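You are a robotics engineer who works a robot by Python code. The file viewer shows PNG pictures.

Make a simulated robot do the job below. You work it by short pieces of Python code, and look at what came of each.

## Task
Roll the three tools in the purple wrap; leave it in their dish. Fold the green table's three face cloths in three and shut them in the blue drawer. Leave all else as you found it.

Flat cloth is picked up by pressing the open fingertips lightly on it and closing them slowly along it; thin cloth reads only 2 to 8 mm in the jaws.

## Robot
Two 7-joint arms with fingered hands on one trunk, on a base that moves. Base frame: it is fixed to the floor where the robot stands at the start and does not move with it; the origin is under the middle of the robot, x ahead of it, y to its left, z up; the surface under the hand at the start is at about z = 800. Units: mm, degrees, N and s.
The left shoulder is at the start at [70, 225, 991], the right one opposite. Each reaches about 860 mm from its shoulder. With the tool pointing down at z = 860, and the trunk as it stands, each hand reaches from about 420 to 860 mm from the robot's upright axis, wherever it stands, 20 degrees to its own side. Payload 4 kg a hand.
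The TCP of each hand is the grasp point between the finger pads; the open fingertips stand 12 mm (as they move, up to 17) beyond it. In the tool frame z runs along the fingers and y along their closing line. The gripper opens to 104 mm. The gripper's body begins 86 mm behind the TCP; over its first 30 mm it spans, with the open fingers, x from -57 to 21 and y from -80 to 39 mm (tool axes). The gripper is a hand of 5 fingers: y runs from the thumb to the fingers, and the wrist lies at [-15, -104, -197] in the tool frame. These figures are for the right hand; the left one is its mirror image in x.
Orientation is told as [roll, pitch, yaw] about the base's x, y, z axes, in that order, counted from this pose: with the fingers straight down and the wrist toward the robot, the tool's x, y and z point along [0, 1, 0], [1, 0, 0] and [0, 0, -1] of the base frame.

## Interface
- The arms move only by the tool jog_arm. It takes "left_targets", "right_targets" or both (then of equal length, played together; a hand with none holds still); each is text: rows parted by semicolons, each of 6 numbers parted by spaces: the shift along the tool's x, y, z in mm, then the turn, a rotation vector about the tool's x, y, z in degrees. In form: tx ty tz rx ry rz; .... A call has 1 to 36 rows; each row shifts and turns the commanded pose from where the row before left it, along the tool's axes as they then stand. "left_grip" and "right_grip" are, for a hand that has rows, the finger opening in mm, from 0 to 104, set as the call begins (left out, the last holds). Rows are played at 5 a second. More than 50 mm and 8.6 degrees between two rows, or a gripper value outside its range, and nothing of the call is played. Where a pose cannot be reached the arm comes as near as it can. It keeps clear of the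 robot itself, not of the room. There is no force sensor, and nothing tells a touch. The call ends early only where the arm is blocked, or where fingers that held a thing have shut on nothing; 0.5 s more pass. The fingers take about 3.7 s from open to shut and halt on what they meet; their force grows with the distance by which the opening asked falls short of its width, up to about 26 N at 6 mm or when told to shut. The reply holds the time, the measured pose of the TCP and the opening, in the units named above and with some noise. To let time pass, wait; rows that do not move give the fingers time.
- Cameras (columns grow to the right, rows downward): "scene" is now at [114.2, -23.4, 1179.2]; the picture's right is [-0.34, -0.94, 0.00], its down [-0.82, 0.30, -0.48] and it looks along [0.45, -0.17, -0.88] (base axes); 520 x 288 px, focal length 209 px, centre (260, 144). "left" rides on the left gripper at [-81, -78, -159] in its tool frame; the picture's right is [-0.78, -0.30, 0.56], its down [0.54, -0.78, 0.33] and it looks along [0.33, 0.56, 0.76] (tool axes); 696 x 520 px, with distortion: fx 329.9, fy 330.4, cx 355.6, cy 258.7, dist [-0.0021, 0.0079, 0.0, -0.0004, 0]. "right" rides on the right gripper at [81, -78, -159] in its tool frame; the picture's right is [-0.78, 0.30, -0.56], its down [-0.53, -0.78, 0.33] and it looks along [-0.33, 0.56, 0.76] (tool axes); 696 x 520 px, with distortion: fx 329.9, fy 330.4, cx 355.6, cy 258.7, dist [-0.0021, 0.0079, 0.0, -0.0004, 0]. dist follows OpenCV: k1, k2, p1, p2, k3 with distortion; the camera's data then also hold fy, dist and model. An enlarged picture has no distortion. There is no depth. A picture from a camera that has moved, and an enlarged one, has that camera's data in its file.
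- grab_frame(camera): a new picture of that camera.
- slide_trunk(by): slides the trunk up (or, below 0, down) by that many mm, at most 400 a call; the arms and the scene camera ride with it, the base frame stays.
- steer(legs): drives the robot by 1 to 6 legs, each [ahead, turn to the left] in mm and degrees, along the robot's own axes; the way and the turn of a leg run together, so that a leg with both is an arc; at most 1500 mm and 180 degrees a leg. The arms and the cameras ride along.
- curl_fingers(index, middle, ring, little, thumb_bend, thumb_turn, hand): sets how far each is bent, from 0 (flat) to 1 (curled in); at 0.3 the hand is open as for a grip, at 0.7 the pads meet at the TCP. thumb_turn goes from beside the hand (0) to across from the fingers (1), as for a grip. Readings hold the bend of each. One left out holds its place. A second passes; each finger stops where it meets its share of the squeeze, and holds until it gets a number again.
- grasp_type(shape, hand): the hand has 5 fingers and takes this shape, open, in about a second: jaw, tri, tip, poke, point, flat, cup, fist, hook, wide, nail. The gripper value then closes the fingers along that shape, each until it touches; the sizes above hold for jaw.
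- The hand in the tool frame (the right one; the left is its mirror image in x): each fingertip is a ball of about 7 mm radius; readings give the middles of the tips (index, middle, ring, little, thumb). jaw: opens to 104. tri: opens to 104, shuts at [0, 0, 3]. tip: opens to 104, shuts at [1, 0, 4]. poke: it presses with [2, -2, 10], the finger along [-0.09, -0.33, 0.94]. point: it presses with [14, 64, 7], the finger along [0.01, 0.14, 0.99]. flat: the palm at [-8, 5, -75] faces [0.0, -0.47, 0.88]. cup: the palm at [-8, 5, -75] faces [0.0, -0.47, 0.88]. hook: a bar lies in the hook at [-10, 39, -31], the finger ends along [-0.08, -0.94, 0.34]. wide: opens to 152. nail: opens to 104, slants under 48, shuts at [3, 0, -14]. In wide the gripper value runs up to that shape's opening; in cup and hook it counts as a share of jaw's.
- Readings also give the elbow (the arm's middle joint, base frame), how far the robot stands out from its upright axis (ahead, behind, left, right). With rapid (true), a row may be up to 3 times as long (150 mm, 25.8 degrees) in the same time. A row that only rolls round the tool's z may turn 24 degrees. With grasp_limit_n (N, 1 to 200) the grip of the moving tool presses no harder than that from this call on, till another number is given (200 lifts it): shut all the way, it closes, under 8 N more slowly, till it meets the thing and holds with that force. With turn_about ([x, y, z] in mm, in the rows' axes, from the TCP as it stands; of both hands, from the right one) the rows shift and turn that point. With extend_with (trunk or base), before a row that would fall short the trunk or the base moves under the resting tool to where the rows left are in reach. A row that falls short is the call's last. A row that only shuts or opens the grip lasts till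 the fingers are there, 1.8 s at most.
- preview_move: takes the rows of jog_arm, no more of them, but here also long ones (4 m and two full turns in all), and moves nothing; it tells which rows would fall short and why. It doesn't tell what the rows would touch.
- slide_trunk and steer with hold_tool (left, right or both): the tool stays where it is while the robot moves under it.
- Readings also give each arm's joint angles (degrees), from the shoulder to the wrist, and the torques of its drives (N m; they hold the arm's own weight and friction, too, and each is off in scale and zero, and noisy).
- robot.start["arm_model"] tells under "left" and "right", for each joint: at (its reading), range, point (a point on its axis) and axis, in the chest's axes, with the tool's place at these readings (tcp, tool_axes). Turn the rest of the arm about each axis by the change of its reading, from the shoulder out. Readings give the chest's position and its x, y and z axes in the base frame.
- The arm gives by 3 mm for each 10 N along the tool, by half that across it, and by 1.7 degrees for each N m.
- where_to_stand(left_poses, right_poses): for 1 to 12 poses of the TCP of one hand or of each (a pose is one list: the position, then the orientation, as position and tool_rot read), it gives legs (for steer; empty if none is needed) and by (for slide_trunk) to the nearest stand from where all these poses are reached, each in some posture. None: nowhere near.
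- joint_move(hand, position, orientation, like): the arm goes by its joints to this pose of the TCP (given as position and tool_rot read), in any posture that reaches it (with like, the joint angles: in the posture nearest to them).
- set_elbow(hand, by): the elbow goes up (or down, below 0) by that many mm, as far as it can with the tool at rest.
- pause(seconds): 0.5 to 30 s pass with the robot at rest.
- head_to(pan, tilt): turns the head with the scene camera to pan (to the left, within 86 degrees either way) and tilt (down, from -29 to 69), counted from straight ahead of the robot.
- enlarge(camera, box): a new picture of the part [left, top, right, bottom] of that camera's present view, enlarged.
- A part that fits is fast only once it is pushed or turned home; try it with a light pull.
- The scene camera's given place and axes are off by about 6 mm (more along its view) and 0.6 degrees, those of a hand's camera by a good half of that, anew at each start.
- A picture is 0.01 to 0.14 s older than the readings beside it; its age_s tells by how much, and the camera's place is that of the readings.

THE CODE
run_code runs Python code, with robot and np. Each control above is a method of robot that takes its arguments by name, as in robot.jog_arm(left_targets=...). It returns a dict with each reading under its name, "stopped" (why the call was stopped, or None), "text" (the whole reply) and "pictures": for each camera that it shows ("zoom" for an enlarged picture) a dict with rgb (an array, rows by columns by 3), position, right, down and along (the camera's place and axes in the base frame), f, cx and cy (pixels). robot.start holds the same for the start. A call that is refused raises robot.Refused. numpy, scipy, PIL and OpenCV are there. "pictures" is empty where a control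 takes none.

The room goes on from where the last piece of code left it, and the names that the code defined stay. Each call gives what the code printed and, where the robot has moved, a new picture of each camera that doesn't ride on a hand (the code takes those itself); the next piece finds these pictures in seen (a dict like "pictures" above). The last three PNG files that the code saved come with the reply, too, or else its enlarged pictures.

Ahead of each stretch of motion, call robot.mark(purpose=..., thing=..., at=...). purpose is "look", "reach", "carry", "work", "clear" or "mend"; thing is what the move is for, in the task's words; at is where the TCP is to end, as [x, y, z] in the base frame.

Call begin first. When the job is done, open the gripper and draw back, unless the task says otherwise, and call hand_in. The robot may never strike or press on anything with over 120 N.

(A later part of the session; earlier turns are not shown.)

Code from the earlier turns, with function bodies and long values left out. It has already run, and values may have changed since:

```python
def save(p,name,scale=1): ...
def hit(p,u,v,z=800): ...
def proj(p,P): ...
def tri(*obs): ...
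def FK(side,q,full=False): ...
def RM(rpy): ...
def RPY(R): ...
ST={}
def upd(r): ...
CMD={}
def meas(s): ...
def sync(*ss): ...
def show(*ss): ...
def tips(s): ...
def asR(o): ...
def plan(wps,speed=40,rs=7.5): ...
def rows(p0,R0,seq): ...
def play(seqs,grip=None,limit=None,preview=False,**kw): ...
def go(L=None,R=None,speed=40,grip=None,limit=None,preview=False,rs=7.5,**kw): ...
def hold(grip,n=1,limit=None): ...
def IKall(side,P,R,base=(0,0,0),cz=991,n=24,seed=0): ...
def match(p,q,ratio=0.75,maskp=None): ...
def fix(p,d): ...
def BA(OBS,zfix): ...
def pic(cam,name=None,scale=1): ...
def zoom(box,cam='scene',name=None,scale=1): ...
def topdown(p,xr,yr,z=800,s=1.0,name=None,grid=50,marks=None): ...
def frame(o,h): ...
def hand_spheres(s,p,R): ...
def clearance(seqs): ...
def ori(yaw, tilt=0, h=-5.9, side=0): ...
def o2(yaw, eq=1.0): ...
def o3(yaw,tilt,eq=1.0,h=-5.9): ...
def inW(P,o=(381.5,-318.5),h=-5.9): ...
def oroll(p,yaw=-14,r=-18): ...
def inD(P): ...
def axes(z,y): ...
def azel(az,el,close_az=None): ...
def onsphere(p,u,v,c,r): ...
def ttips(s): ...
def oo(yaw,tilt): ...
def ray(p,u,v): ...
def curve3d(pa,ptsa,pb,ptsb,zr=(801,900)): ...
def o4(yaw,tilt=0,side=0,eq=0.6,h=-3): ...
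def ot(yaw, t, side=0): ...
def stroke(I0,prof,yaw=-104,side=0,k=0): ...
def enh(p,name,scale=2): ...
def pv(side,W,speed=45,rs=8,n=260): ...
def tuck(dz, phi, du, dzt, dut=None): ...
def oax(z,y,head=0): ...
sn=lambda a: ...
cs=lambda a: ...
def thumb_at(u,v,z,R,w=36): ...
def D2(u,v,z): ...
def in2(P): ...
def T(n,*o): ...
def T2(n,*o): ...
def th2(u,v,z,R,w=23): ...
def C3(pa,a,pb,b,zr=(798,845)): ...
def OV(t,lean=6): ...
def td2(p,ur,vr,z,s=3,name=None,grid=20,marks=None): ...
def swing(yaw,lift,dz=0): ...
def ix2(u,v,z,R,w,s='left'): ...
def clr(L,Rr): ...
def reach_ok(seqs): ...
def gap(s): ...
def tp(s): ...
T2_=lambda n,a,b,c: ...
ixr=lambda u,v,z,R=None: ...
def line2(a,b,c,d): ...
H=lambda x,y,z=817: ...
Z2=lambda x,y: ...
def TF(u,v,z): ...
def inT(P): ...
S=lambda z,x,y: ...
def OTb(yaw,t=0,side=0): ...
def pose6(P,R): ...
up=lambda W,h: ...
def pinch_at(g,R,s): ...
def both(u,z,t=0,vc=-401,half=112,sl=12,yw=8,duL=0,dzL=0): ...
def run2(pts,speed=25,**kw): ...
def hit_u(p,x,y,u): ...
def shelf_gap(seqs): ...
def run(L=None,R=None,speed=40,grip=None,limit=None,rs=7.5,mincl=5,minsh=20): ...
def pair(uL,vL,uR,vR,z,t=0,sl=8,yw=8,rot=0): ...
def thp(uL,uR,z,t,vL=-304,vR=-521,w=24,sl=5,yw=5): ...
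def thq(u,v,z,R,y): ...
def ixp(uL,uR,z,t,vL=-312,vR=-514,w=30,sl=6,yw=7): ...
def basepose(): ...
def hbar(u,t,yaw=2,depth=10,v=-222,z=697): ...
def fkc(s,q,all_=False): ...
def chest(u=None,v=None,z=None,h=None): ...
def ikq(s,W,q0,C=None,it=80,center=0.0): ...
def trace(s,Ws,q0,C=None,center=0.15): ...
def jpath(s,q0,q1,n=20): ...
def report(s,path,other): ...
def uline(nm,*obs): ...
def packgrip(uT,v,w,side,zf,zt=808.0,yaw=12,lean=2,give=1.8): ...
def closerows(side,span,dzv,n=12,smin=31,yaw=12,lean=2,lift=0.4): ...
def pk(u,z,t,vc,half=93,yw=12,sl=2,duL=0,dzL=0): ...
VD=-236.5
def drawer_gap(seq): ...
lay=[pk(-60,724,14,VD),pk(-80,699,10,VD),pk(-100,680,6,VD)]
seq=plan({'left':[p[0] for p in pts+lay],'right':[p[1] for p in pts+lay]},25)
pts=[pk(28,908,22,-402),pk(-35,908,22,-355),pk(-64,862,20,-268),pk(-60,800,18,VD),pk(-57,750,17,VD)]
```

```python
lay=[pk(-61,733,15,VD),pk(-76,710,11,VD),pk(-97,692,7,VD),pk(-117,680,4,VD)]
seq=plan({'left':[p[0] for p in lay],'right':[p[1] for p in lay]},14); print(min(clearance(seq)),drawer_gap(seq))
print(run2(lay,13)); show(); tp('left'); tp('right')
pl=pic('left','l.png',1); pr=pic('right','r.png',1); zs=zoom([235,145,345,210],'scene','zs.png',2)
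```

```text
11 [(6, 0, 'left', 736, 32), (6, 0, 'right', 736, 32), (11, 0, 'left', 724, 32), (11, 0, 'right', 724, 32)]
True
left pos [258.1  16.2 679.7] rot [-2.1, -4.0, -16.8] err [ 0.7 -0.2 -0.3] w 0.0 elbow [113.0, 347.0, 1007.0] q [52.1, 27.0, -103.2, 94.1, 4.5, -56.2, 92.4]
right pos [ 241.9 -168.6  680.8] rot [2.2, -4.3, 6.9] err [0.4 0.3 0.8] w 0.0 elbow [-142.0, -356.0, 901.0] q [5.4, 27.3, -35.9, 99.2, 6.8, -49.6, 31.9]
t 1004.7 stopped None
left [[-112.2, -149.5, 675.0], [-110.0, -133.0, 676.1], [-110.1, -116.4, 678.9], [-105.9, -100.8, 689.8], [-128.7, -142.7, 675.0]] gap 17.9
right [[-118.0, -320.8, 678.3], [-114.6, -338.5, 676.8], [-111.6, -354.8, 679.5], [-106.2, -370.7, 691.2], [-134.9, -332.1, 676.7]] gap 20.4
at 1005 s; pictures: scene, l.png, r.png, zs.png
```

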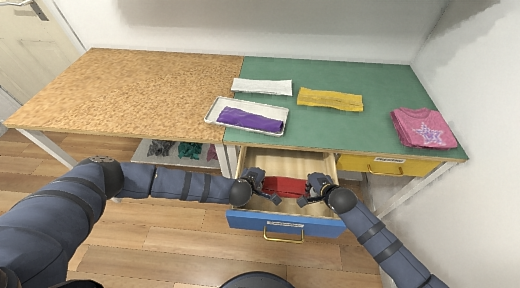

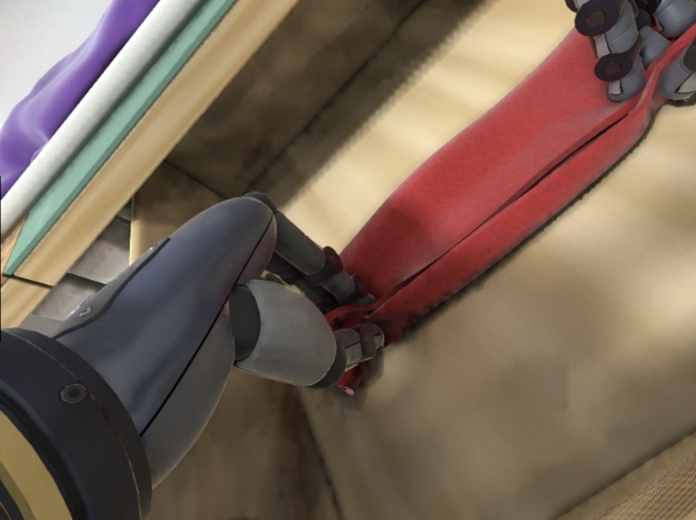

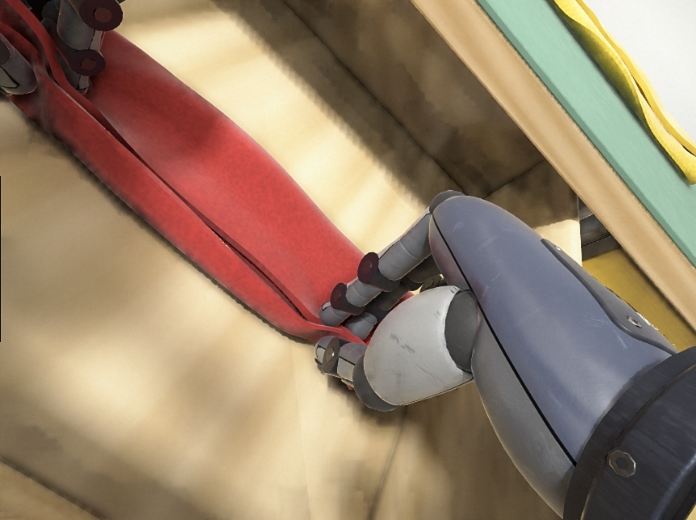

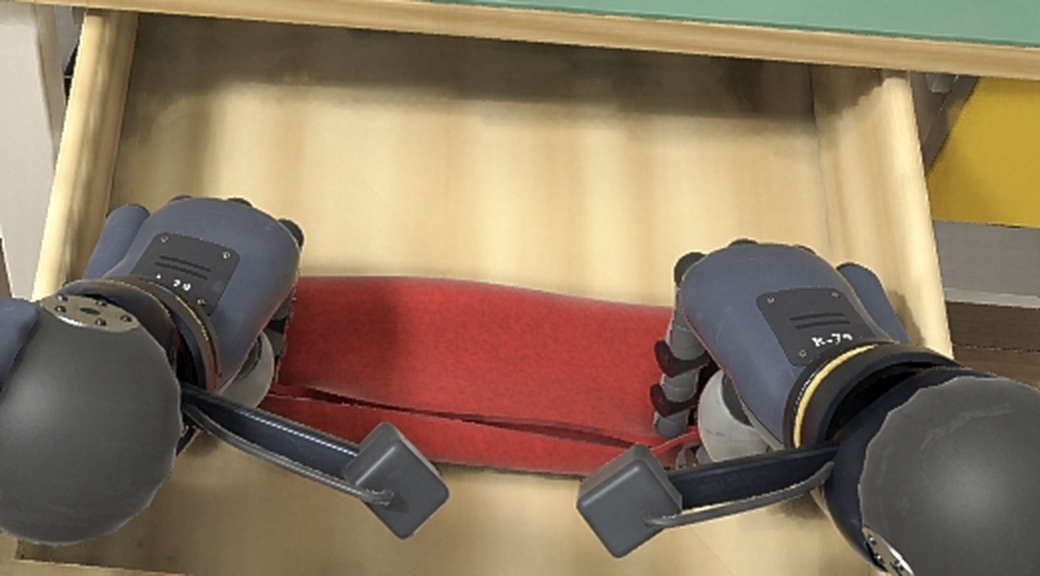

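```python
robot.mark(purpose='clear',thing='red face cloth',at=[float(x) for x in D2(-100,-330,850)])
pts=[pk(-121,682,4,VD),pk(-127,688,3,VD)]
seq=plan({'left':[p[0] for p in pts],'right':[p[1] for p in pts]},2.4); print(len(seq['left']),drawer_gap(seq)); play(seq,{'left':38,'right':38})
pts=[pk(-127,720,3,VD),pk(-115,790,6,VD),pk(-85,855,10,VD-20,97)]
print(run2(pts,[14,28,32])); show()
pl=pic('left','l.png',1); pr=pic('right','r.png',1); zs=zoom([235,145,345,210],'scene','zs.png',2)
```

```text
6 [(12, 1, 'left', 681, 42), (12, 1, 'left', 682, 42), (12, 2, 'right', 681, 42), (12, 2, 'right', 682, 42)]
True
left pos [288.5  -2.  854. ] rot [-2.2, -9.8, -16.7] err [ 0.6  0.3 -1. ] w 39.1 elbow [150.0, 364.0, 1086.0] q [68.3, 31.0, -97.2, 113.5, 18.1, -70.6, 86.8]
right pos [ 270.6 -195.4  853.2] rot [2.3, -10.1, 7.1] err [-0.7  0.2 -1.8] w 38.9 elbow [-109.0, -399.0, 931.0] q [13.5, 34.7, -27.6, 120.2, 19.2, -68.4, 29.8]
t 1008.9 stopped None
at 1009 s; pictures: scene, l.png, r.png, zs.png
```

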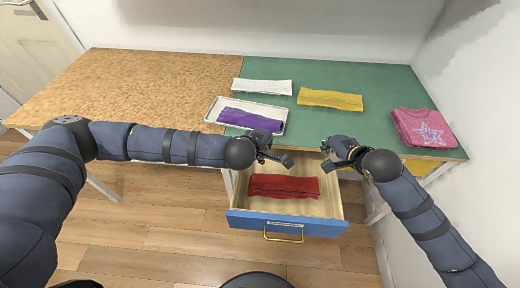

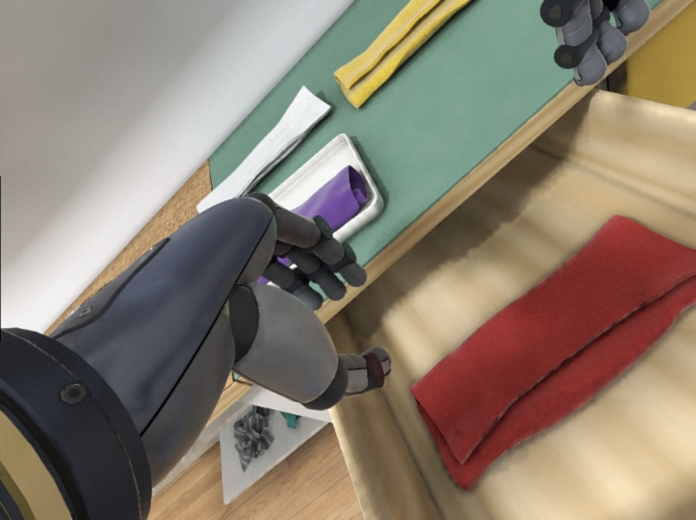

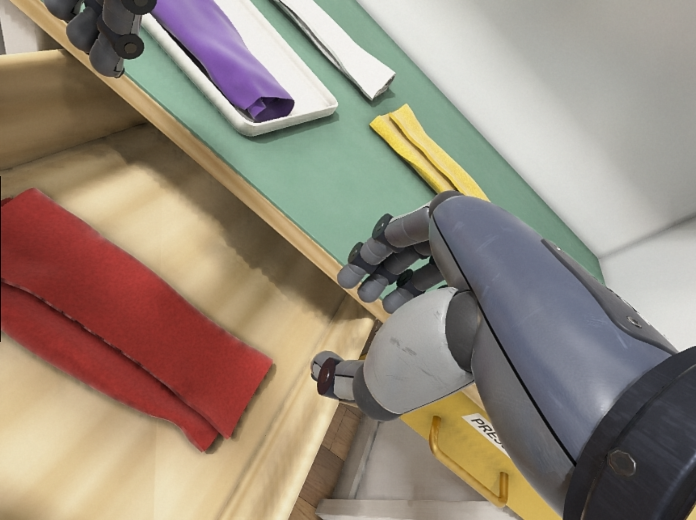

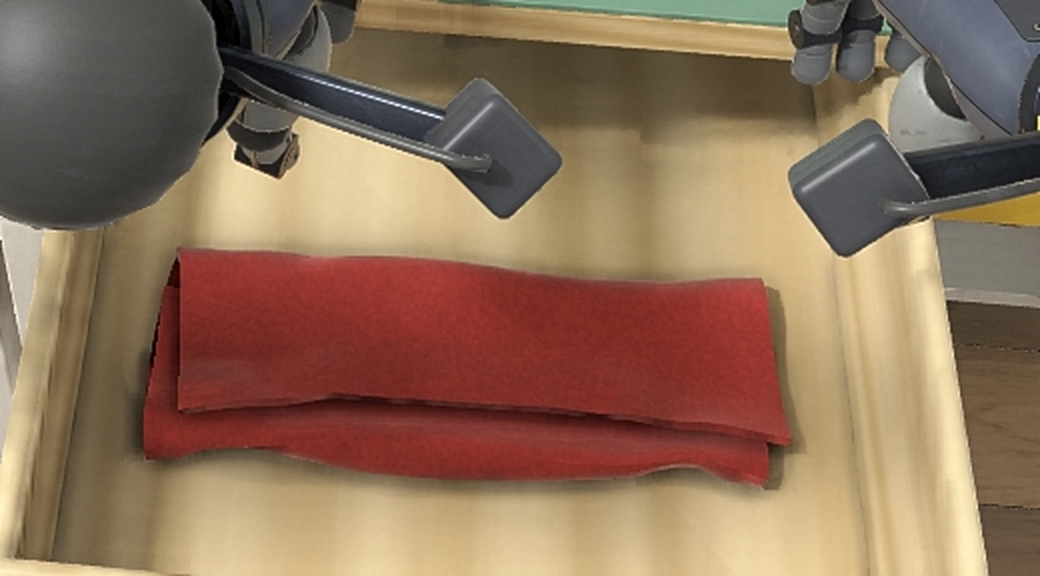

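```python
for nm,x,y in (('FL',180,249),('FR',763,279),('NL',146,458),('NR',765,486),('Nm',480,479),('Fm',480,265)): print(nm,np.round(in2(hit(zs,x/2,y/2,668)),1))
qL=np.array(ST['left_joint angles']); qR=np.array(ST['right_joint angles'])
def both_trace(nm,pr_,C):
    for s,W,q0 in (('left',pr_[0],qL),('right',pr_[1],qR)):
        q,e,a,el=ikq(s,W,q0,C,center=0.1); print(f'{nm:8s}{s:6s}',q.round(0),round(e,1),round(a,1))
for (bu,bz) in ((-498,1197),(-478,1197),(-498,1120)):
    C=chest(bu,-183,bz,-0.2); print('base',bu,bz)
    both_trace('yellow',pair(240,-312,222,-498,816,11,2,12),C)
    both_trace('white',pair(292,-24,292,-210,816,12,2,12),C)
    both_trace('lay',pk(-117,700,4,VD),C)
    both_trace('above',pk(-60,900,20,VD),C)
```

```text
FL [ -49.7 -107.   668. ]
FR [ -39.9 -366.9  668. ]
NL [-150.1 -104.7  668. ]
NR [-137.8 -360.3  668. ]
Nm [-146.  -243.2  668. ]
Fm [ -44.9 -241.4  668. ]
base -498 1197
yellow  left   [ 68. -23. -91.   2.  53. -26.  38.] 53.2 3.0
yellow  right  [ 44.  32. -33.  59.  52. -43.  -7.] 0.0 0.0
white   left   [ 63.  15. -65.  36.  54. -30.  12.] 0.0 0.0
white   right  [ 64.  -8. -45.  16.  29. -29.  14.] 0.0 0.0
lay     left   [ 14.  29. -67. 112. -12. -67.  65.] 0.0 0.0
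lay     right  [ -6.  37. -41. 117.  -4. -53.  46.] 0.0 0.0
above   left   [ 31.  33. -66. 134.  -7. -84.  63.] 0.0 0.0
above   right  [  5.  42. -33. 140.   3. -68.  44.] 0.0 0.0
base -478 1197
yellow  left   [ 63. -17. -69.  26.  20. -39.  49.] 0.0 0.0
yellow  right  [ 40.  35. -33.  66.  50. -43.  -3.] 0.0 0.0
white   left   [ 61.  20. -67.  47.  47. -32.  22.] 0.0 0.0
white   right  [ 58.  -0. -51.  36.  25. -37.  25.] 0.0 0.0
lay     left   [ 11.  30. -67. 114. -14. -68.  65.] 0.0 0.0
lay     right  [ -8.  39. -42. 119.  -6. -53.  48.] 0.0 0.0
above   left   [ 27.  32. -66. 137. -10. -86.  62.] 0.0 0.0
above   right  [  1.  43. -33. 143.   1. -69.  45.] 0.0 0.0
base -498 1120
yellow  left   [ 71. -15. -70.  30.  29. -46.  45.] 0.0 0.0
yellow  right  [ 48.  36. -34.  68.  51. -52.  -1.] 0.0 0.0
white   left   [ 67.  20. -65.  49.  51. -40.  19.] 0.0 0.0
white   right  [ 65.   0. -51.  38.  30. -44.  23.] 0.0 0.0
lay     left   [ 21.  32. -69. 124.  -4. -80.  64.] 0.0 0.0
lay     right  [ -1.  42. -40. 130.   3. -66.  46.] 0.0 0.0
above   left   [ 54.  34. -74. 140.   9. -96.  74.] 0.0 0.0
above   right  [ 22.  47. -36. 144.  16. -82.  50.] 16.6 2.4
at 1009 s; pictures: none, as the robot has not moved
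```

```python
pts=[pk(-30,885,10,-320,95),pair(105,-311,88,-499,868,11,2,12)]
robot.mark(purpose='reach',thing='yellow face cloth',at=[float(x) for x in D2(225,-499,816)])
print(run2(pts,38,grip={'left':50,'right':44}))
r=upd(robot.steer(legs=[[122,0]])); print(r['stopped']); sync(); show(); print(basepose()); tp('left'); tp('right')
ps=pic('scene','s.png',2); pl=pic('left','l.png',1); pr=pic('right','r.png',1)
```

```text
True
None
left pos [ 584.3 -180.3  864.7] rot [-2.1, -10.8, -16.9] err [0. 0. 0.] w 49.1 elbow [286.9, 135.0, 1102.0] q [73.2, -7.5, -91.4, 46.0, 35.9, -47.3, 63.7]
right pos [ 549.2 -365.8  865.1] rot [2.3, -10.9, 6.8] err [0. 0. 0.] w 44.1 elbow [105.0, -425.0, 991.0] q [37.4, 36.0, -24.7, 76.9, 46.5, -53.6, -0.5]
t 1013.1 stopped None
(array([-476.9, -183.6, 1196.2]), -0.2)
left [[255.5, -323.7, 867.4], [259.7, -307.3, 866.5], [263.0, -291.2, 869.6], [266.3, -277.0, 881.4], [194.0, -304.5, 855.4]] gap 65.5
right [[234.1, -486.5, 867.0], [236.9, -503.2, 866.1], [240.2, -520.7, 869.2], [242.7, -535.0, 880.5], [179.8, -504.8, 857.6]] gap 58.0
at 1013 s; pictures: scene, s.png, l.png, r.png
```

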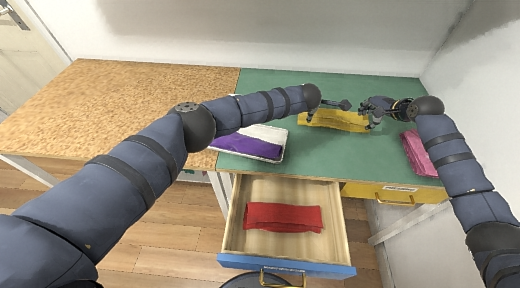

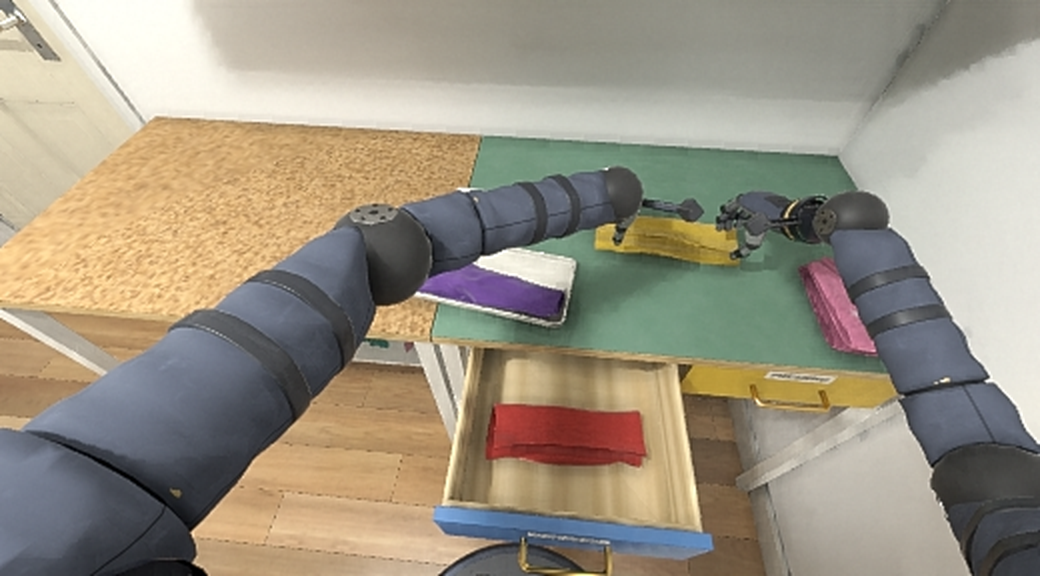

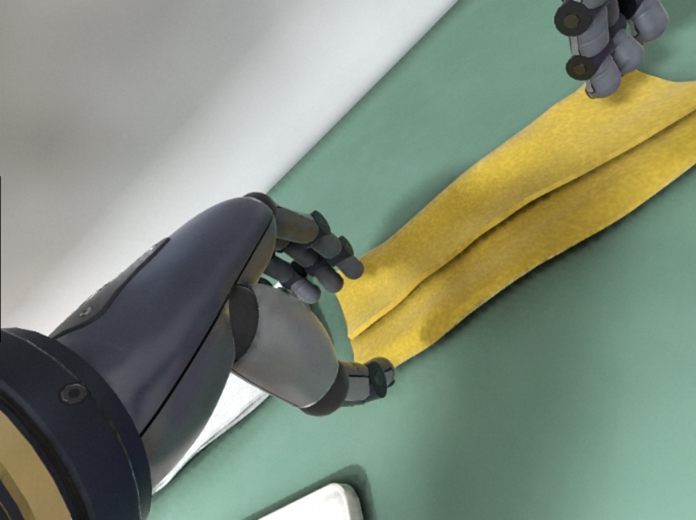

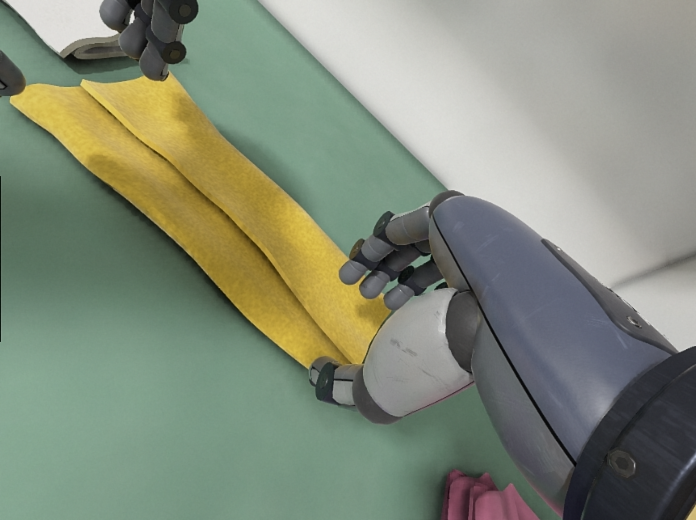

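```python
td2(pl,(170,340),(-560,-250),810,2.8,'tl.png',marks=[in2(x)[:2] for x in tips('left')[[0,1,4]]]); td2(pr,(170,340),(-570,-260),810,2.8,'tr.png',marks=[in2(x)[:2] for x in tips('right')[[0,1,4]]])
T('flapL',(pl,350,339),(pr,81,83))
C3(pl,[(380,318),(410,293),(470,243),(530,202),(600,167),(690,112)],pr,[(81,86),(130,130),(170,163),(220,208),(275,268),(320,328),(350,362)],(805,840));
```

```text
flapL [ 616.2 -151.1  816.7] [0.2, 0.2] [ 254.8 -279.6  816.7]
[([247, -310, 823], '0.1'), ([249, -338, 820], '0.2'), ([257, -393, 810], '0.9'), ([229, -429, 839], '2.8'), ([237, -482, 809], '0.1'), ([209, -506, 840], '2.0')]
at 1013 s; pictures: tl.png, tr.png
```

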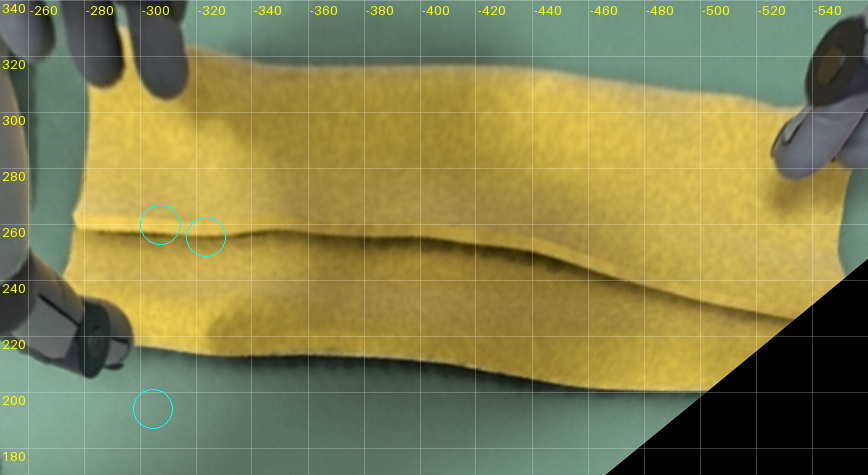

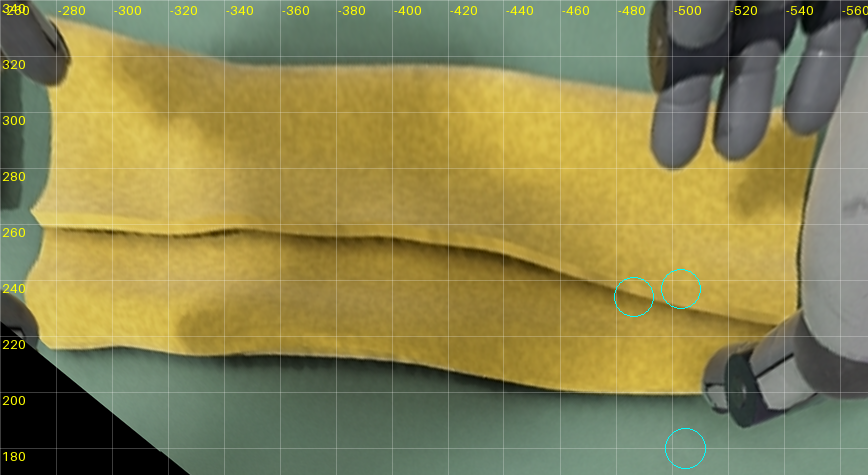

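```python
GL,tL=packgrip(206.5,-305,52,'left',820.8,give=1.5); GR,tR=packgrip(190.5,-505,48,'right',820.8,give=1.5); print(tL,tR,np.round(in2(GL[0]),1),np.round(in2(GR[0]),1))
print(run([up(GL,20),GL],[up(GR,20),GR],[14,7],grip={'left':52,'right':48})); show(); tp('left'); tp('right')
zl=zoom([290,230,520,420],'left','zl.png'); zr=zoom([190,230,420,420],'right','zr.png')
```

```text
11.886296553571844 12.653101247729301 [ 238.  -311.6  816.3] [ 219.9 -498.8  816.3]
True
left pos [ 595.2 -181.3  819. ] rot [-1.8, -11.7, -16.9] err [-1.5  0.2  2.7] w 51.7 elbow [266.0, 101.0, 1080.0] q [68.5, -13.9, -91.6, 30.4, 34.4, -37.9, 60.4]
right pos [ 561.2 -366.4  819.1] rot [2.2, -13.0, 6.9] err [-1.5  0.1  2.8] w 47.7 elbow [109.0, -409.0, 979.0] q [36.3, 32.6, -25.4, 68.4, 47.3, -44.6, -6.2]
t 1014.8 stopped None
left [[267.5, -324.8, 822.0], [271.8, -307.5, 820.9], [274.0, -290.7, 824.6], [278.4, -275.7, 836.7], [205.0, -305.0, 809.7]] gap 66.7
right [[247.1, -486.2, 822.1], [250.7, -502.4, 822.3], [253.6, -519.7, 824.7], [256.9, -534.1, 837.1], [189.8, -504.9, 809.3]] gap 61.6
at 1015 s; pictures: scene, zl.png, zr.png
```

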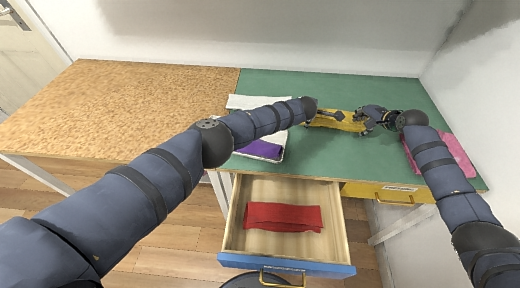

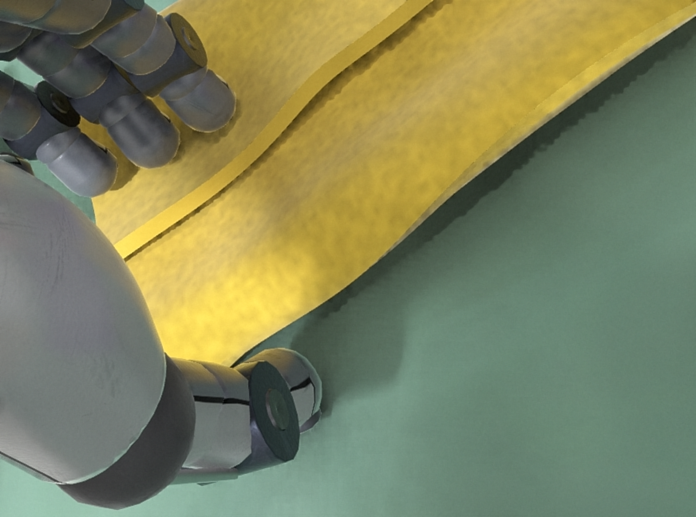

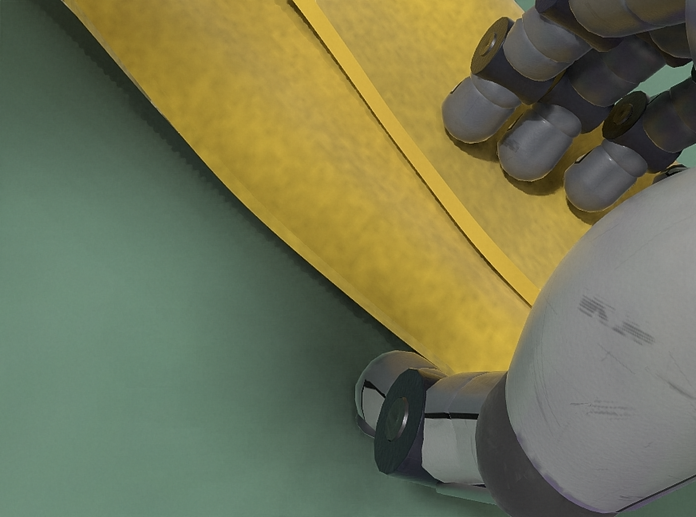

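```python
r=play({'left':closerows('left',67,14.3,12,36,lift=0.3),'right':closerows('right',62,14.3,12,36,lift=0.3)},{'left':0,'right':0},14); show(); tp('left'); tp('right')
zl=zoom([290,230,520,420],'left','zl.png'); zr=zoom([190,230,420,420],'right','zr.png')
```

```text
left pos [ 594.3 -182.4  820.8] rot [-2.0, -23.5, -17.1] err [-2.4 -0.9  4.2] w 0.0 elbow [268.0, 133.0, 1056.0] q [64.6, -8.2, -92.2, 42.6, 7.4, -38.8, 82.6]
right pos [ 561.2 -365.5  820.5] rot [1.9, -23.8, 7.1] err [-1.5  1.   3.9] w 0.0 elbow [80.0, -411.0, 962.0] q [29.5, 33.5, -22.6, 72.4, 49.4, -31.9, -9.5]
t 1017.7 stopped None
left [[239.6, -319.1, 818.8], [246.2, -302.7, 818.1], [243.3, -285.9, 819.4], [242.3, -270.0, 831.1], [223.6, -309.3, 810.6]] gap 20.5
right [[221.9, -489.4, 818.1], [227.0, -508.8, 817.5], [225.6, -523.6, 818.9], [225.1, -539.8, 830.8], [209.4, -498.5, 811.6]] gap 16.7
at 1018 s; pictures: scene, zl.png, zr.png
```

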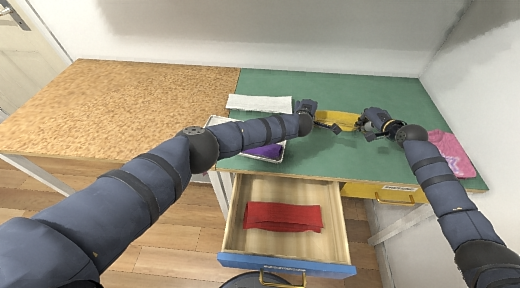

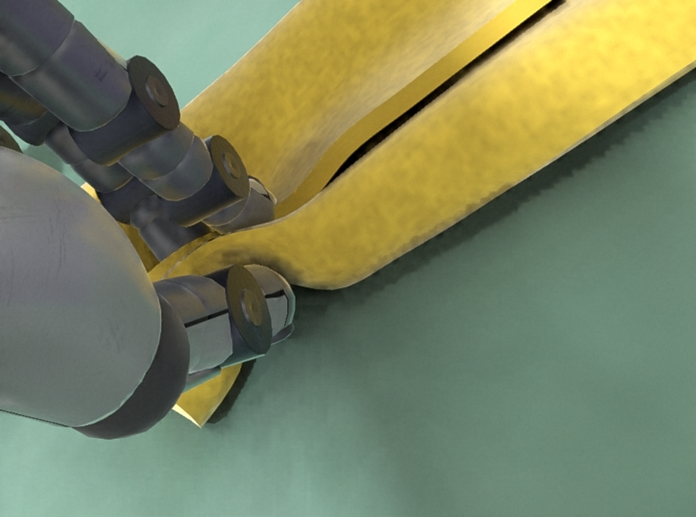

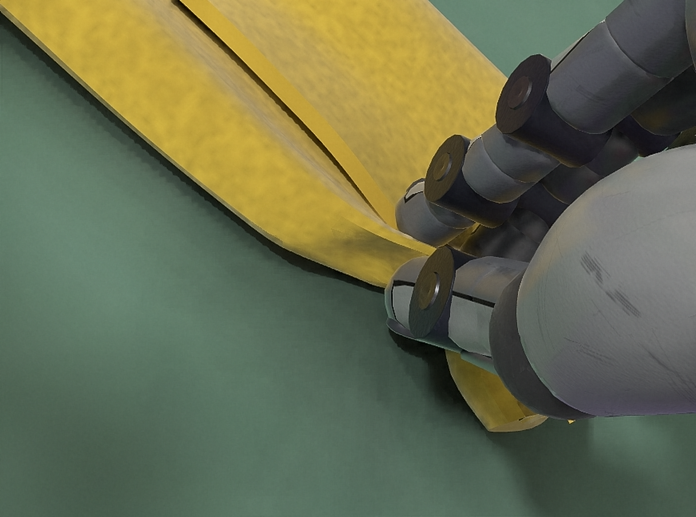

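```python
print(np.round(in2(CMD['left'][0]),1),np.round(in2(CMD['right'][0]),1))
pts=[pair(237,-311.5,222,-498.5,836,24,2,12),pair(236,-311.5,226,-498.5,856,24,2,12)]
robot.mark(purpose='carry',thing='yellow face cloth',at=[float(x) for x in D2(-110,-330,700)])
print(run2(pts,[9,12])); show(); tp('left'); tp('right')
pl=pic('left','l.png',1); pr=pic('right','r.png',1); zs=zoom([290,90,390,146],'scene','zs.png',2)
```

```text
[ 238.  -311.6  816.6] [ 219.9 -498.8  816.6]
True
left pos [ 592.3 -181.1  858.2] rot [-1.9, -23.9, -17.2] err [-2.4  0.1  2.2] w 0.0 elbow [280.0, 152.0, 1070.0] q [67.4, -4.7, -90.3, 51.5, 9.9, -44.5, 79.9]
right pos [ 567.8 -366.3  857.9] rot [1.9, -24.1, 7.2] err [-0.9  0.4  1.9] w 0.0 elbow [86.0, -418.0, 970.0] q [31.6, 34.6, -21.6, 75.9, 47.8, -36.5, -6.4]
t 1018.9 stopped None
left [[237.9, -318.8, 856.8], [243.1, -302.3, 855.5], [239.4, -283.4, 858.1], [240.2, -268.9, 868.5], [221.4, -310.2, 848.2]] gap 20.5
right [[232.2, -491.9, 856.6], [233.6, -506.4, 853.7], [231.1, -524.7, 855.9], [231.7, -540.1, 868.2], [218.8, -498.7, 851.4]] gap 16.0
at 1019 s; pictures: scene, l.png, r.png, zs.png
```

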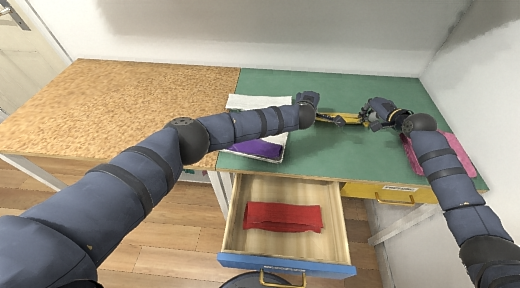

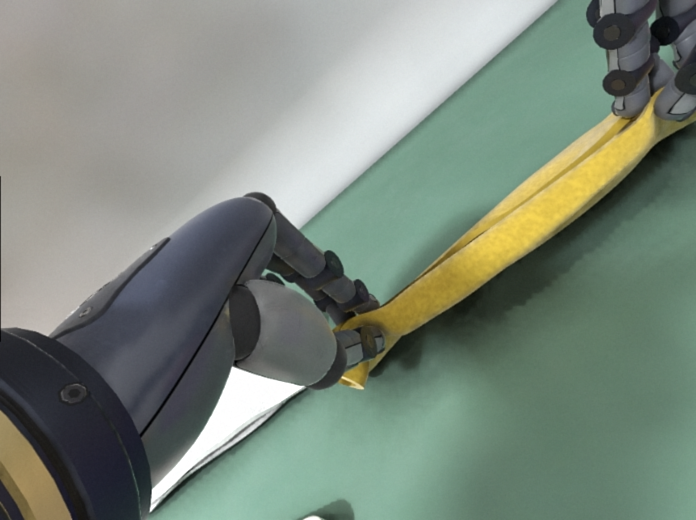

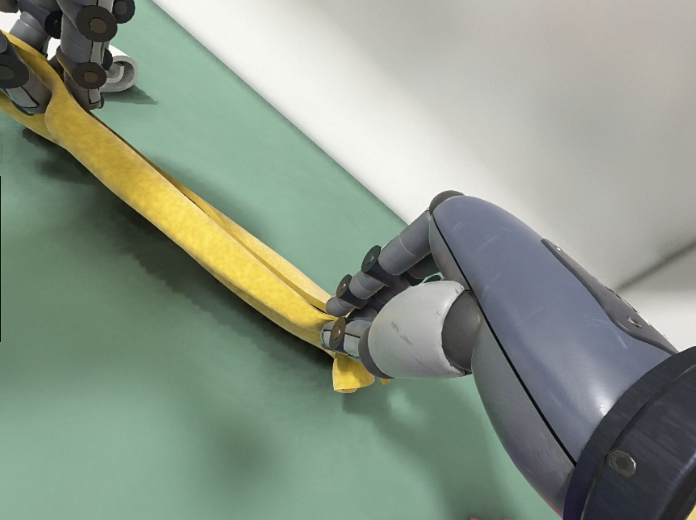

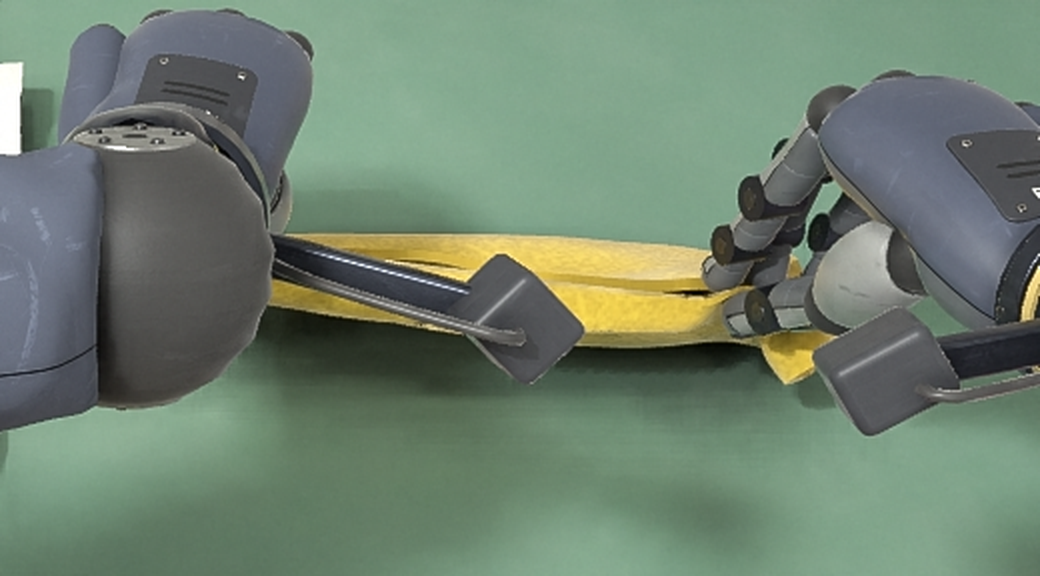

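```python
zr=zoom([0,20,220,220],'right','zr.png'); zl=zoom([520,40,696,200],'left','zl.png')
```

```text
at 1019 s; pictures: zr.png, zl.png
```

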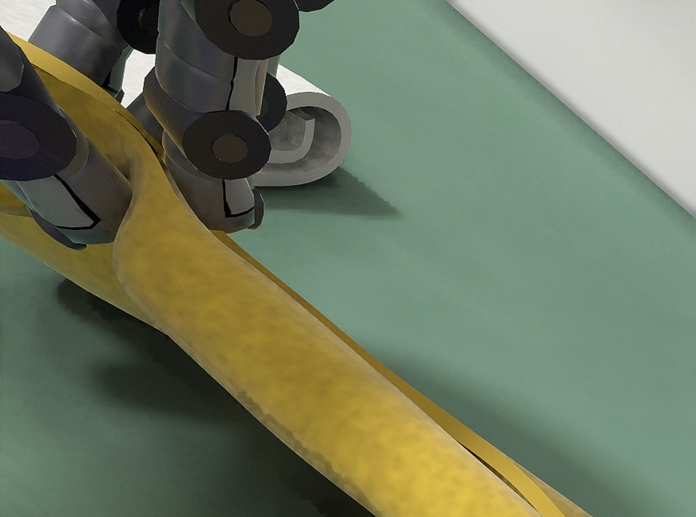

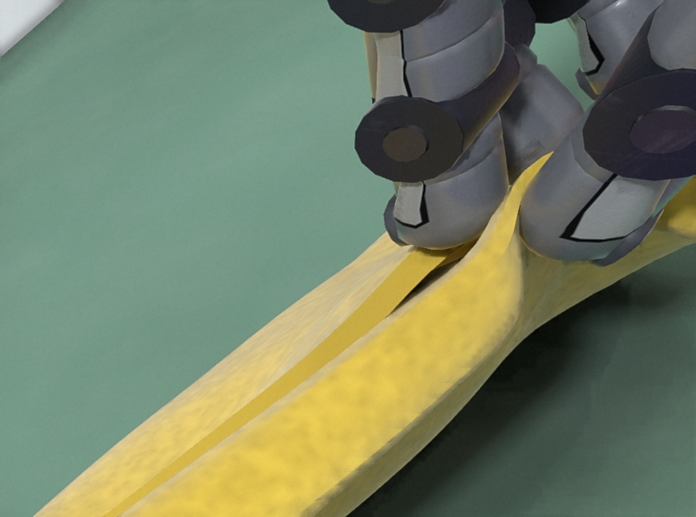

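```python
zs=zoom([350,108,386,128],'scene','zs.png',2); zr=zoom([295,290,425,400],'right','zr.png'); zl=zoom([305,285,425,400],'left','zl.png')
```

```text
at 1019 s; pictures: zs.png, zr.png, zl.png
```

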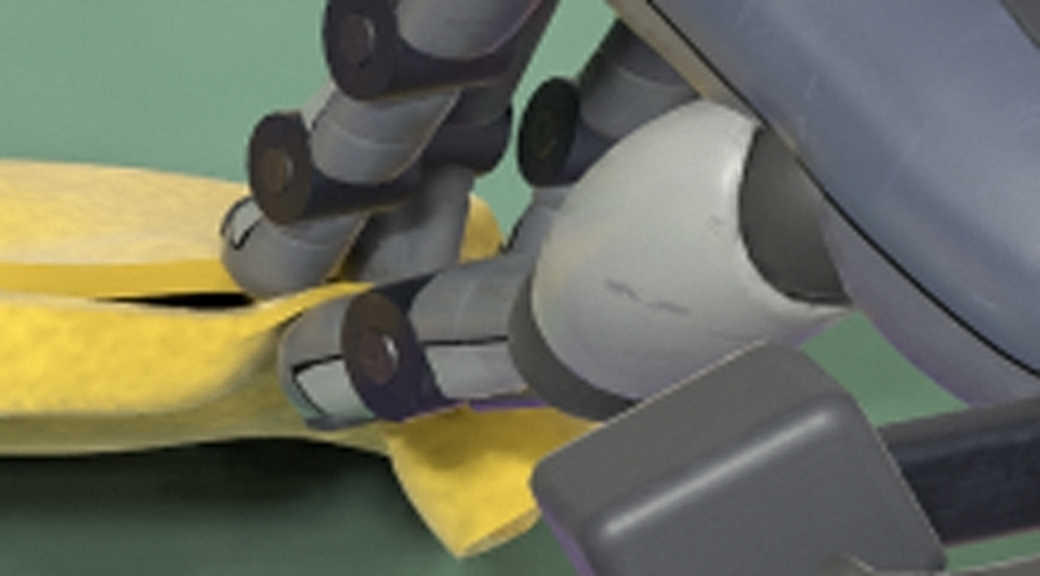

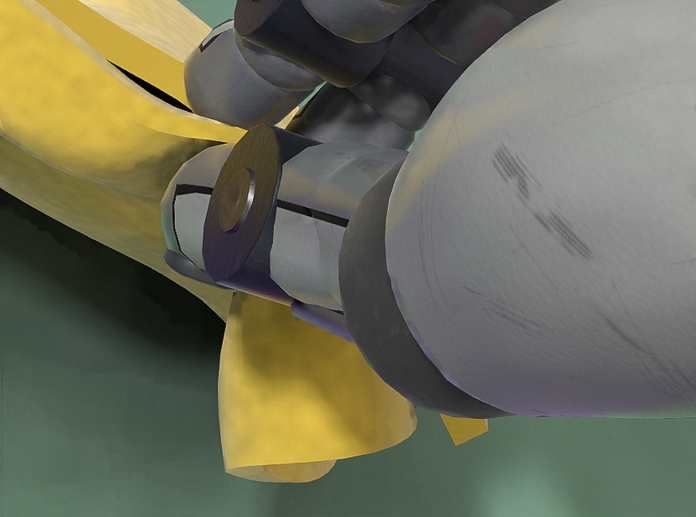

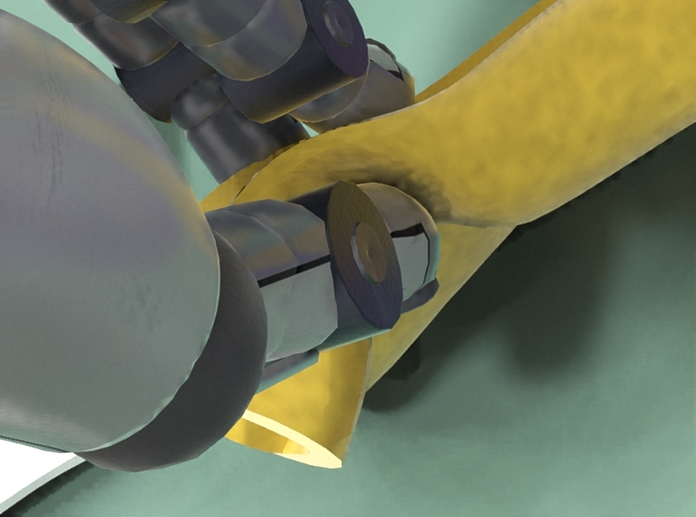

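```python
pts=[pair(226,-311.5,221,-498.5,880,26,2,12)]
print(run2(pts,12)); tp('left'); tp('right')
zr=zoom([0,20,420,420],'right','zr.png'); zl=zoom([300,20,696,420],'left','zl.png'); zs=zoom([290,90,390,146],'scene','zs.png',2)
```

```text
True
left [[228.7, -318.6, 880.6], [233.9, -302.1, 879.3], [230.1, -283.2, 881.7], [230.6, -268.6, 892.0], [212.5, -310.1, 871.4]] gap 20.5
right [[227.1, -492.0, 879.9], [228.4, -506.4, 876.9], [226.0, -524.8, 878.7], [226.3, -540.3, 890.9], [213.7, -498.8, 874.2]] gap 16.0
at 1020 s; pictures: scene, zr.png, zl.png, zs.png
```

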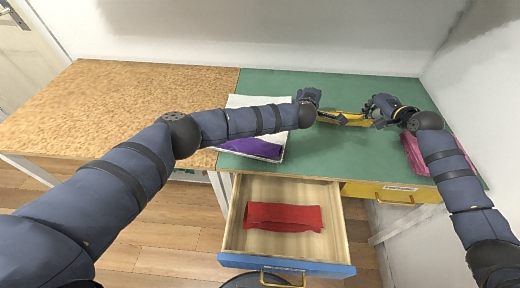

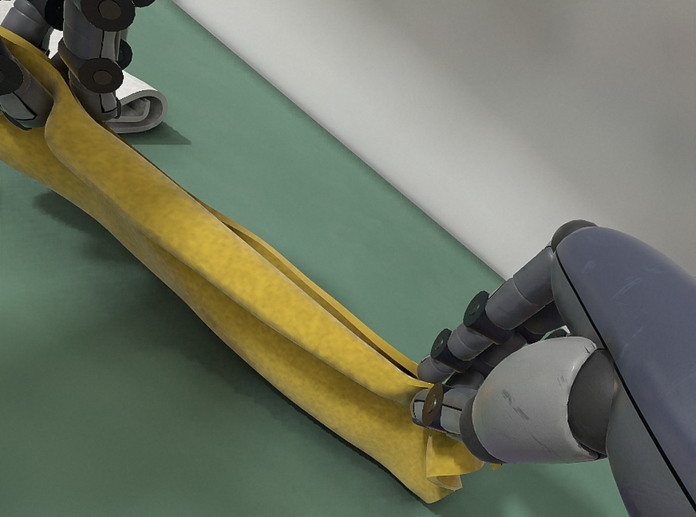

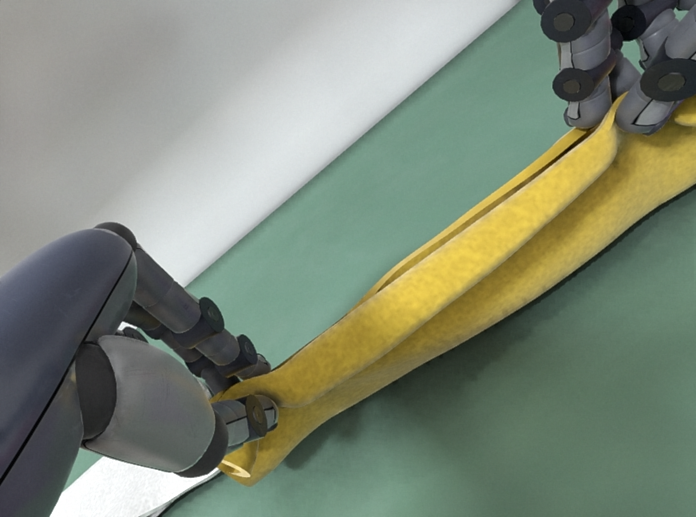

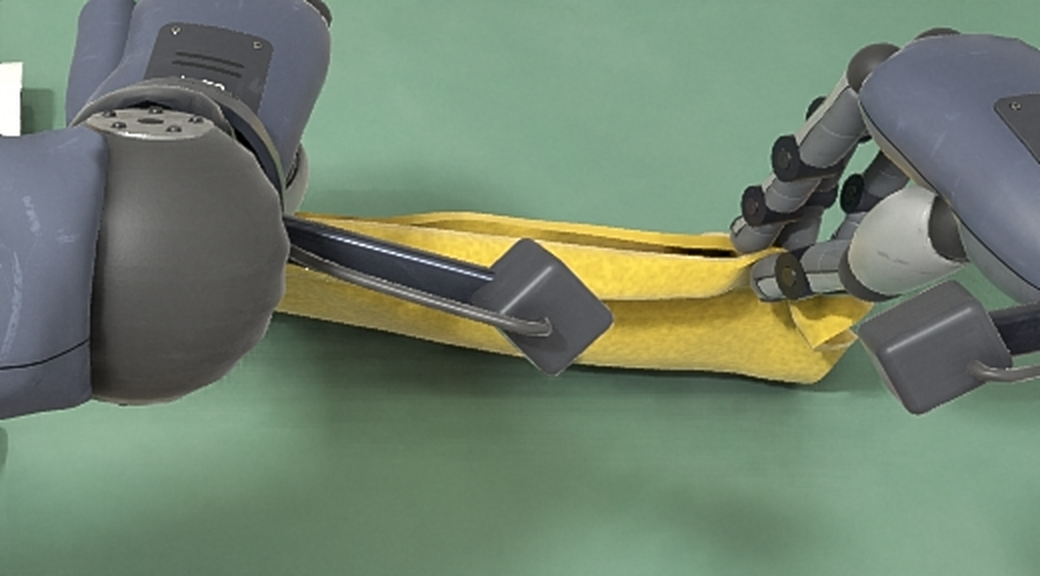

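```python
pts=[pk(195,900,24,-405,93.5),pk(60,900,18,-403,93.5),pk(-25,890,14,-372,93.5),pk(-62,852,14,-285,93.5),pk(-66,805,15,VD,93.5),pk(-66,765,15,VD,93.5)]
lay=[pk(-70,745,14,VD),pk(-85,724,11,VD),pk(-103,707,8,VD),pk(-120,696,5,VD)]
seq=plan({'left':[p[0] for p in pts+lay],'right':[p[1] for p in pts+lay]},25); print(min(clearance(seq)),drawer_gap(seq))
if reach_ok(seq):
    print(run2(pts,[22,32,30,28,24,16])); show(); tp('left'); tp('right')
    ps=pic('scene','s.png',2); pl=pic('left','l.png',1); pr=pic('right','r.png',1)
```

```text
12 [(15, 0, 'left', 747, 32), (15, 0, 'left', 772, 32), (15, 0, 'right', 747, 32), (15, 0, 'right', 772, 32)]
True
left pos [306.7  12.3 766.7] rot [-1.9, -15.0, -16.8] err [-1.6 -0.2  1.7] w 0.0 elbow [223.0, 369.0, 1020.0] q [53.3, 33.0, -108.8, 119.6, -11.1, -77.2, 100.4]
right pos [ 291.3 -173.1  766.4] rot [2.1, -15.0, 7.0] err [-0.9  0.7  1.4] w 0.0 elbow [-132.0, -355.0, 903.0] q [-15.7, 26.2, -23.4, 124.5, -3.3, -49.6, 27.8]
t 1025.2 stopped None
left [[-63.4, -150.4, 764.4], [-59.0, -134.0, 763.9], [-61.9, -115.1, 766.7], [-59.6, -100.9, 777.3], [-81.1, -141.8, 758.7]] gap 20.5
right [[-60.8, -322.9, 763.4], [-59.3, -337.8, 761.2], [-61.3, -355.9, 764.2], [-58.7, -370.9, 776.8], [-75.3, -329.3, 759.2]] gap 16.4
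at 1025 s; pictures: scene, s.png, l.png, r.png
```

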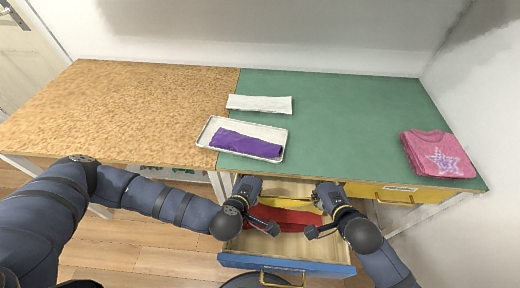

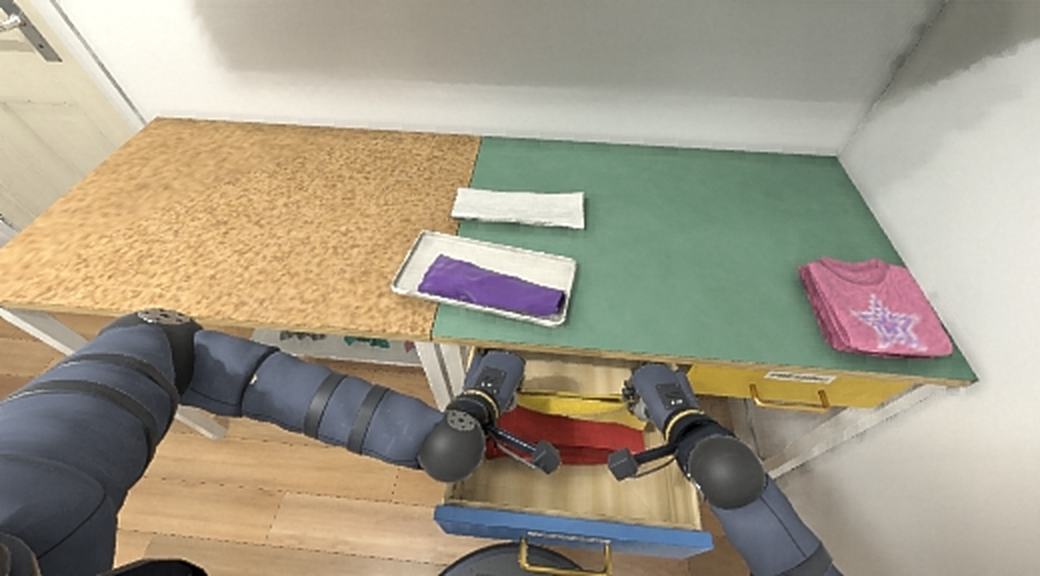

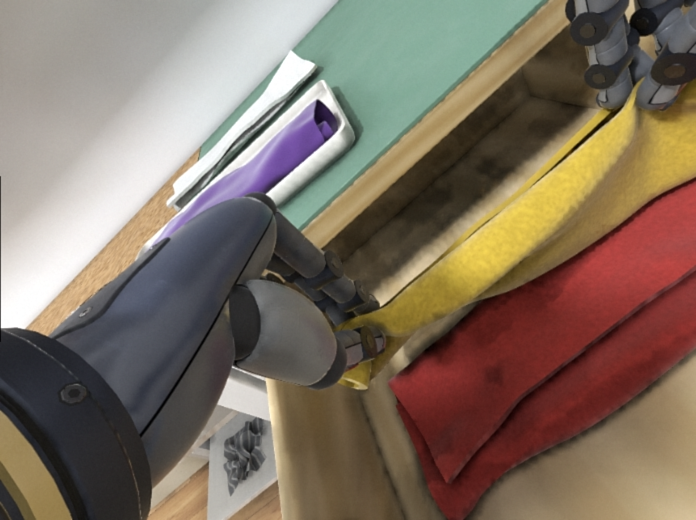

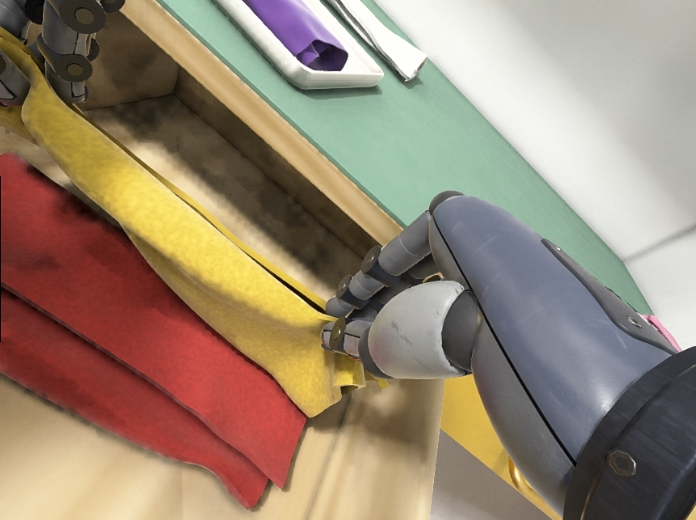

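```python
zs=zoom([240,180,340,236],'scene','zs.png',2); zr=zoom([0,20,260,280],'right','zr.png'); zl=zoom([320,240,540,420],'left','zl.png')
C3(pl,[(500,291),(560,253),(630,212),(690,181)],pr,[(128,232),(160,278),(210,325),(260,368),(311,416)],(660,760));
```

```text
[([-77, -215, 714], '0.1'), ([-105, -244, 750], '0.2'), ([-100, -285, 734], '0.2'), ([-72, -353, 672], '0.1')]
at 1025 s; pictures: zs.png, zr.png, zl.png
```

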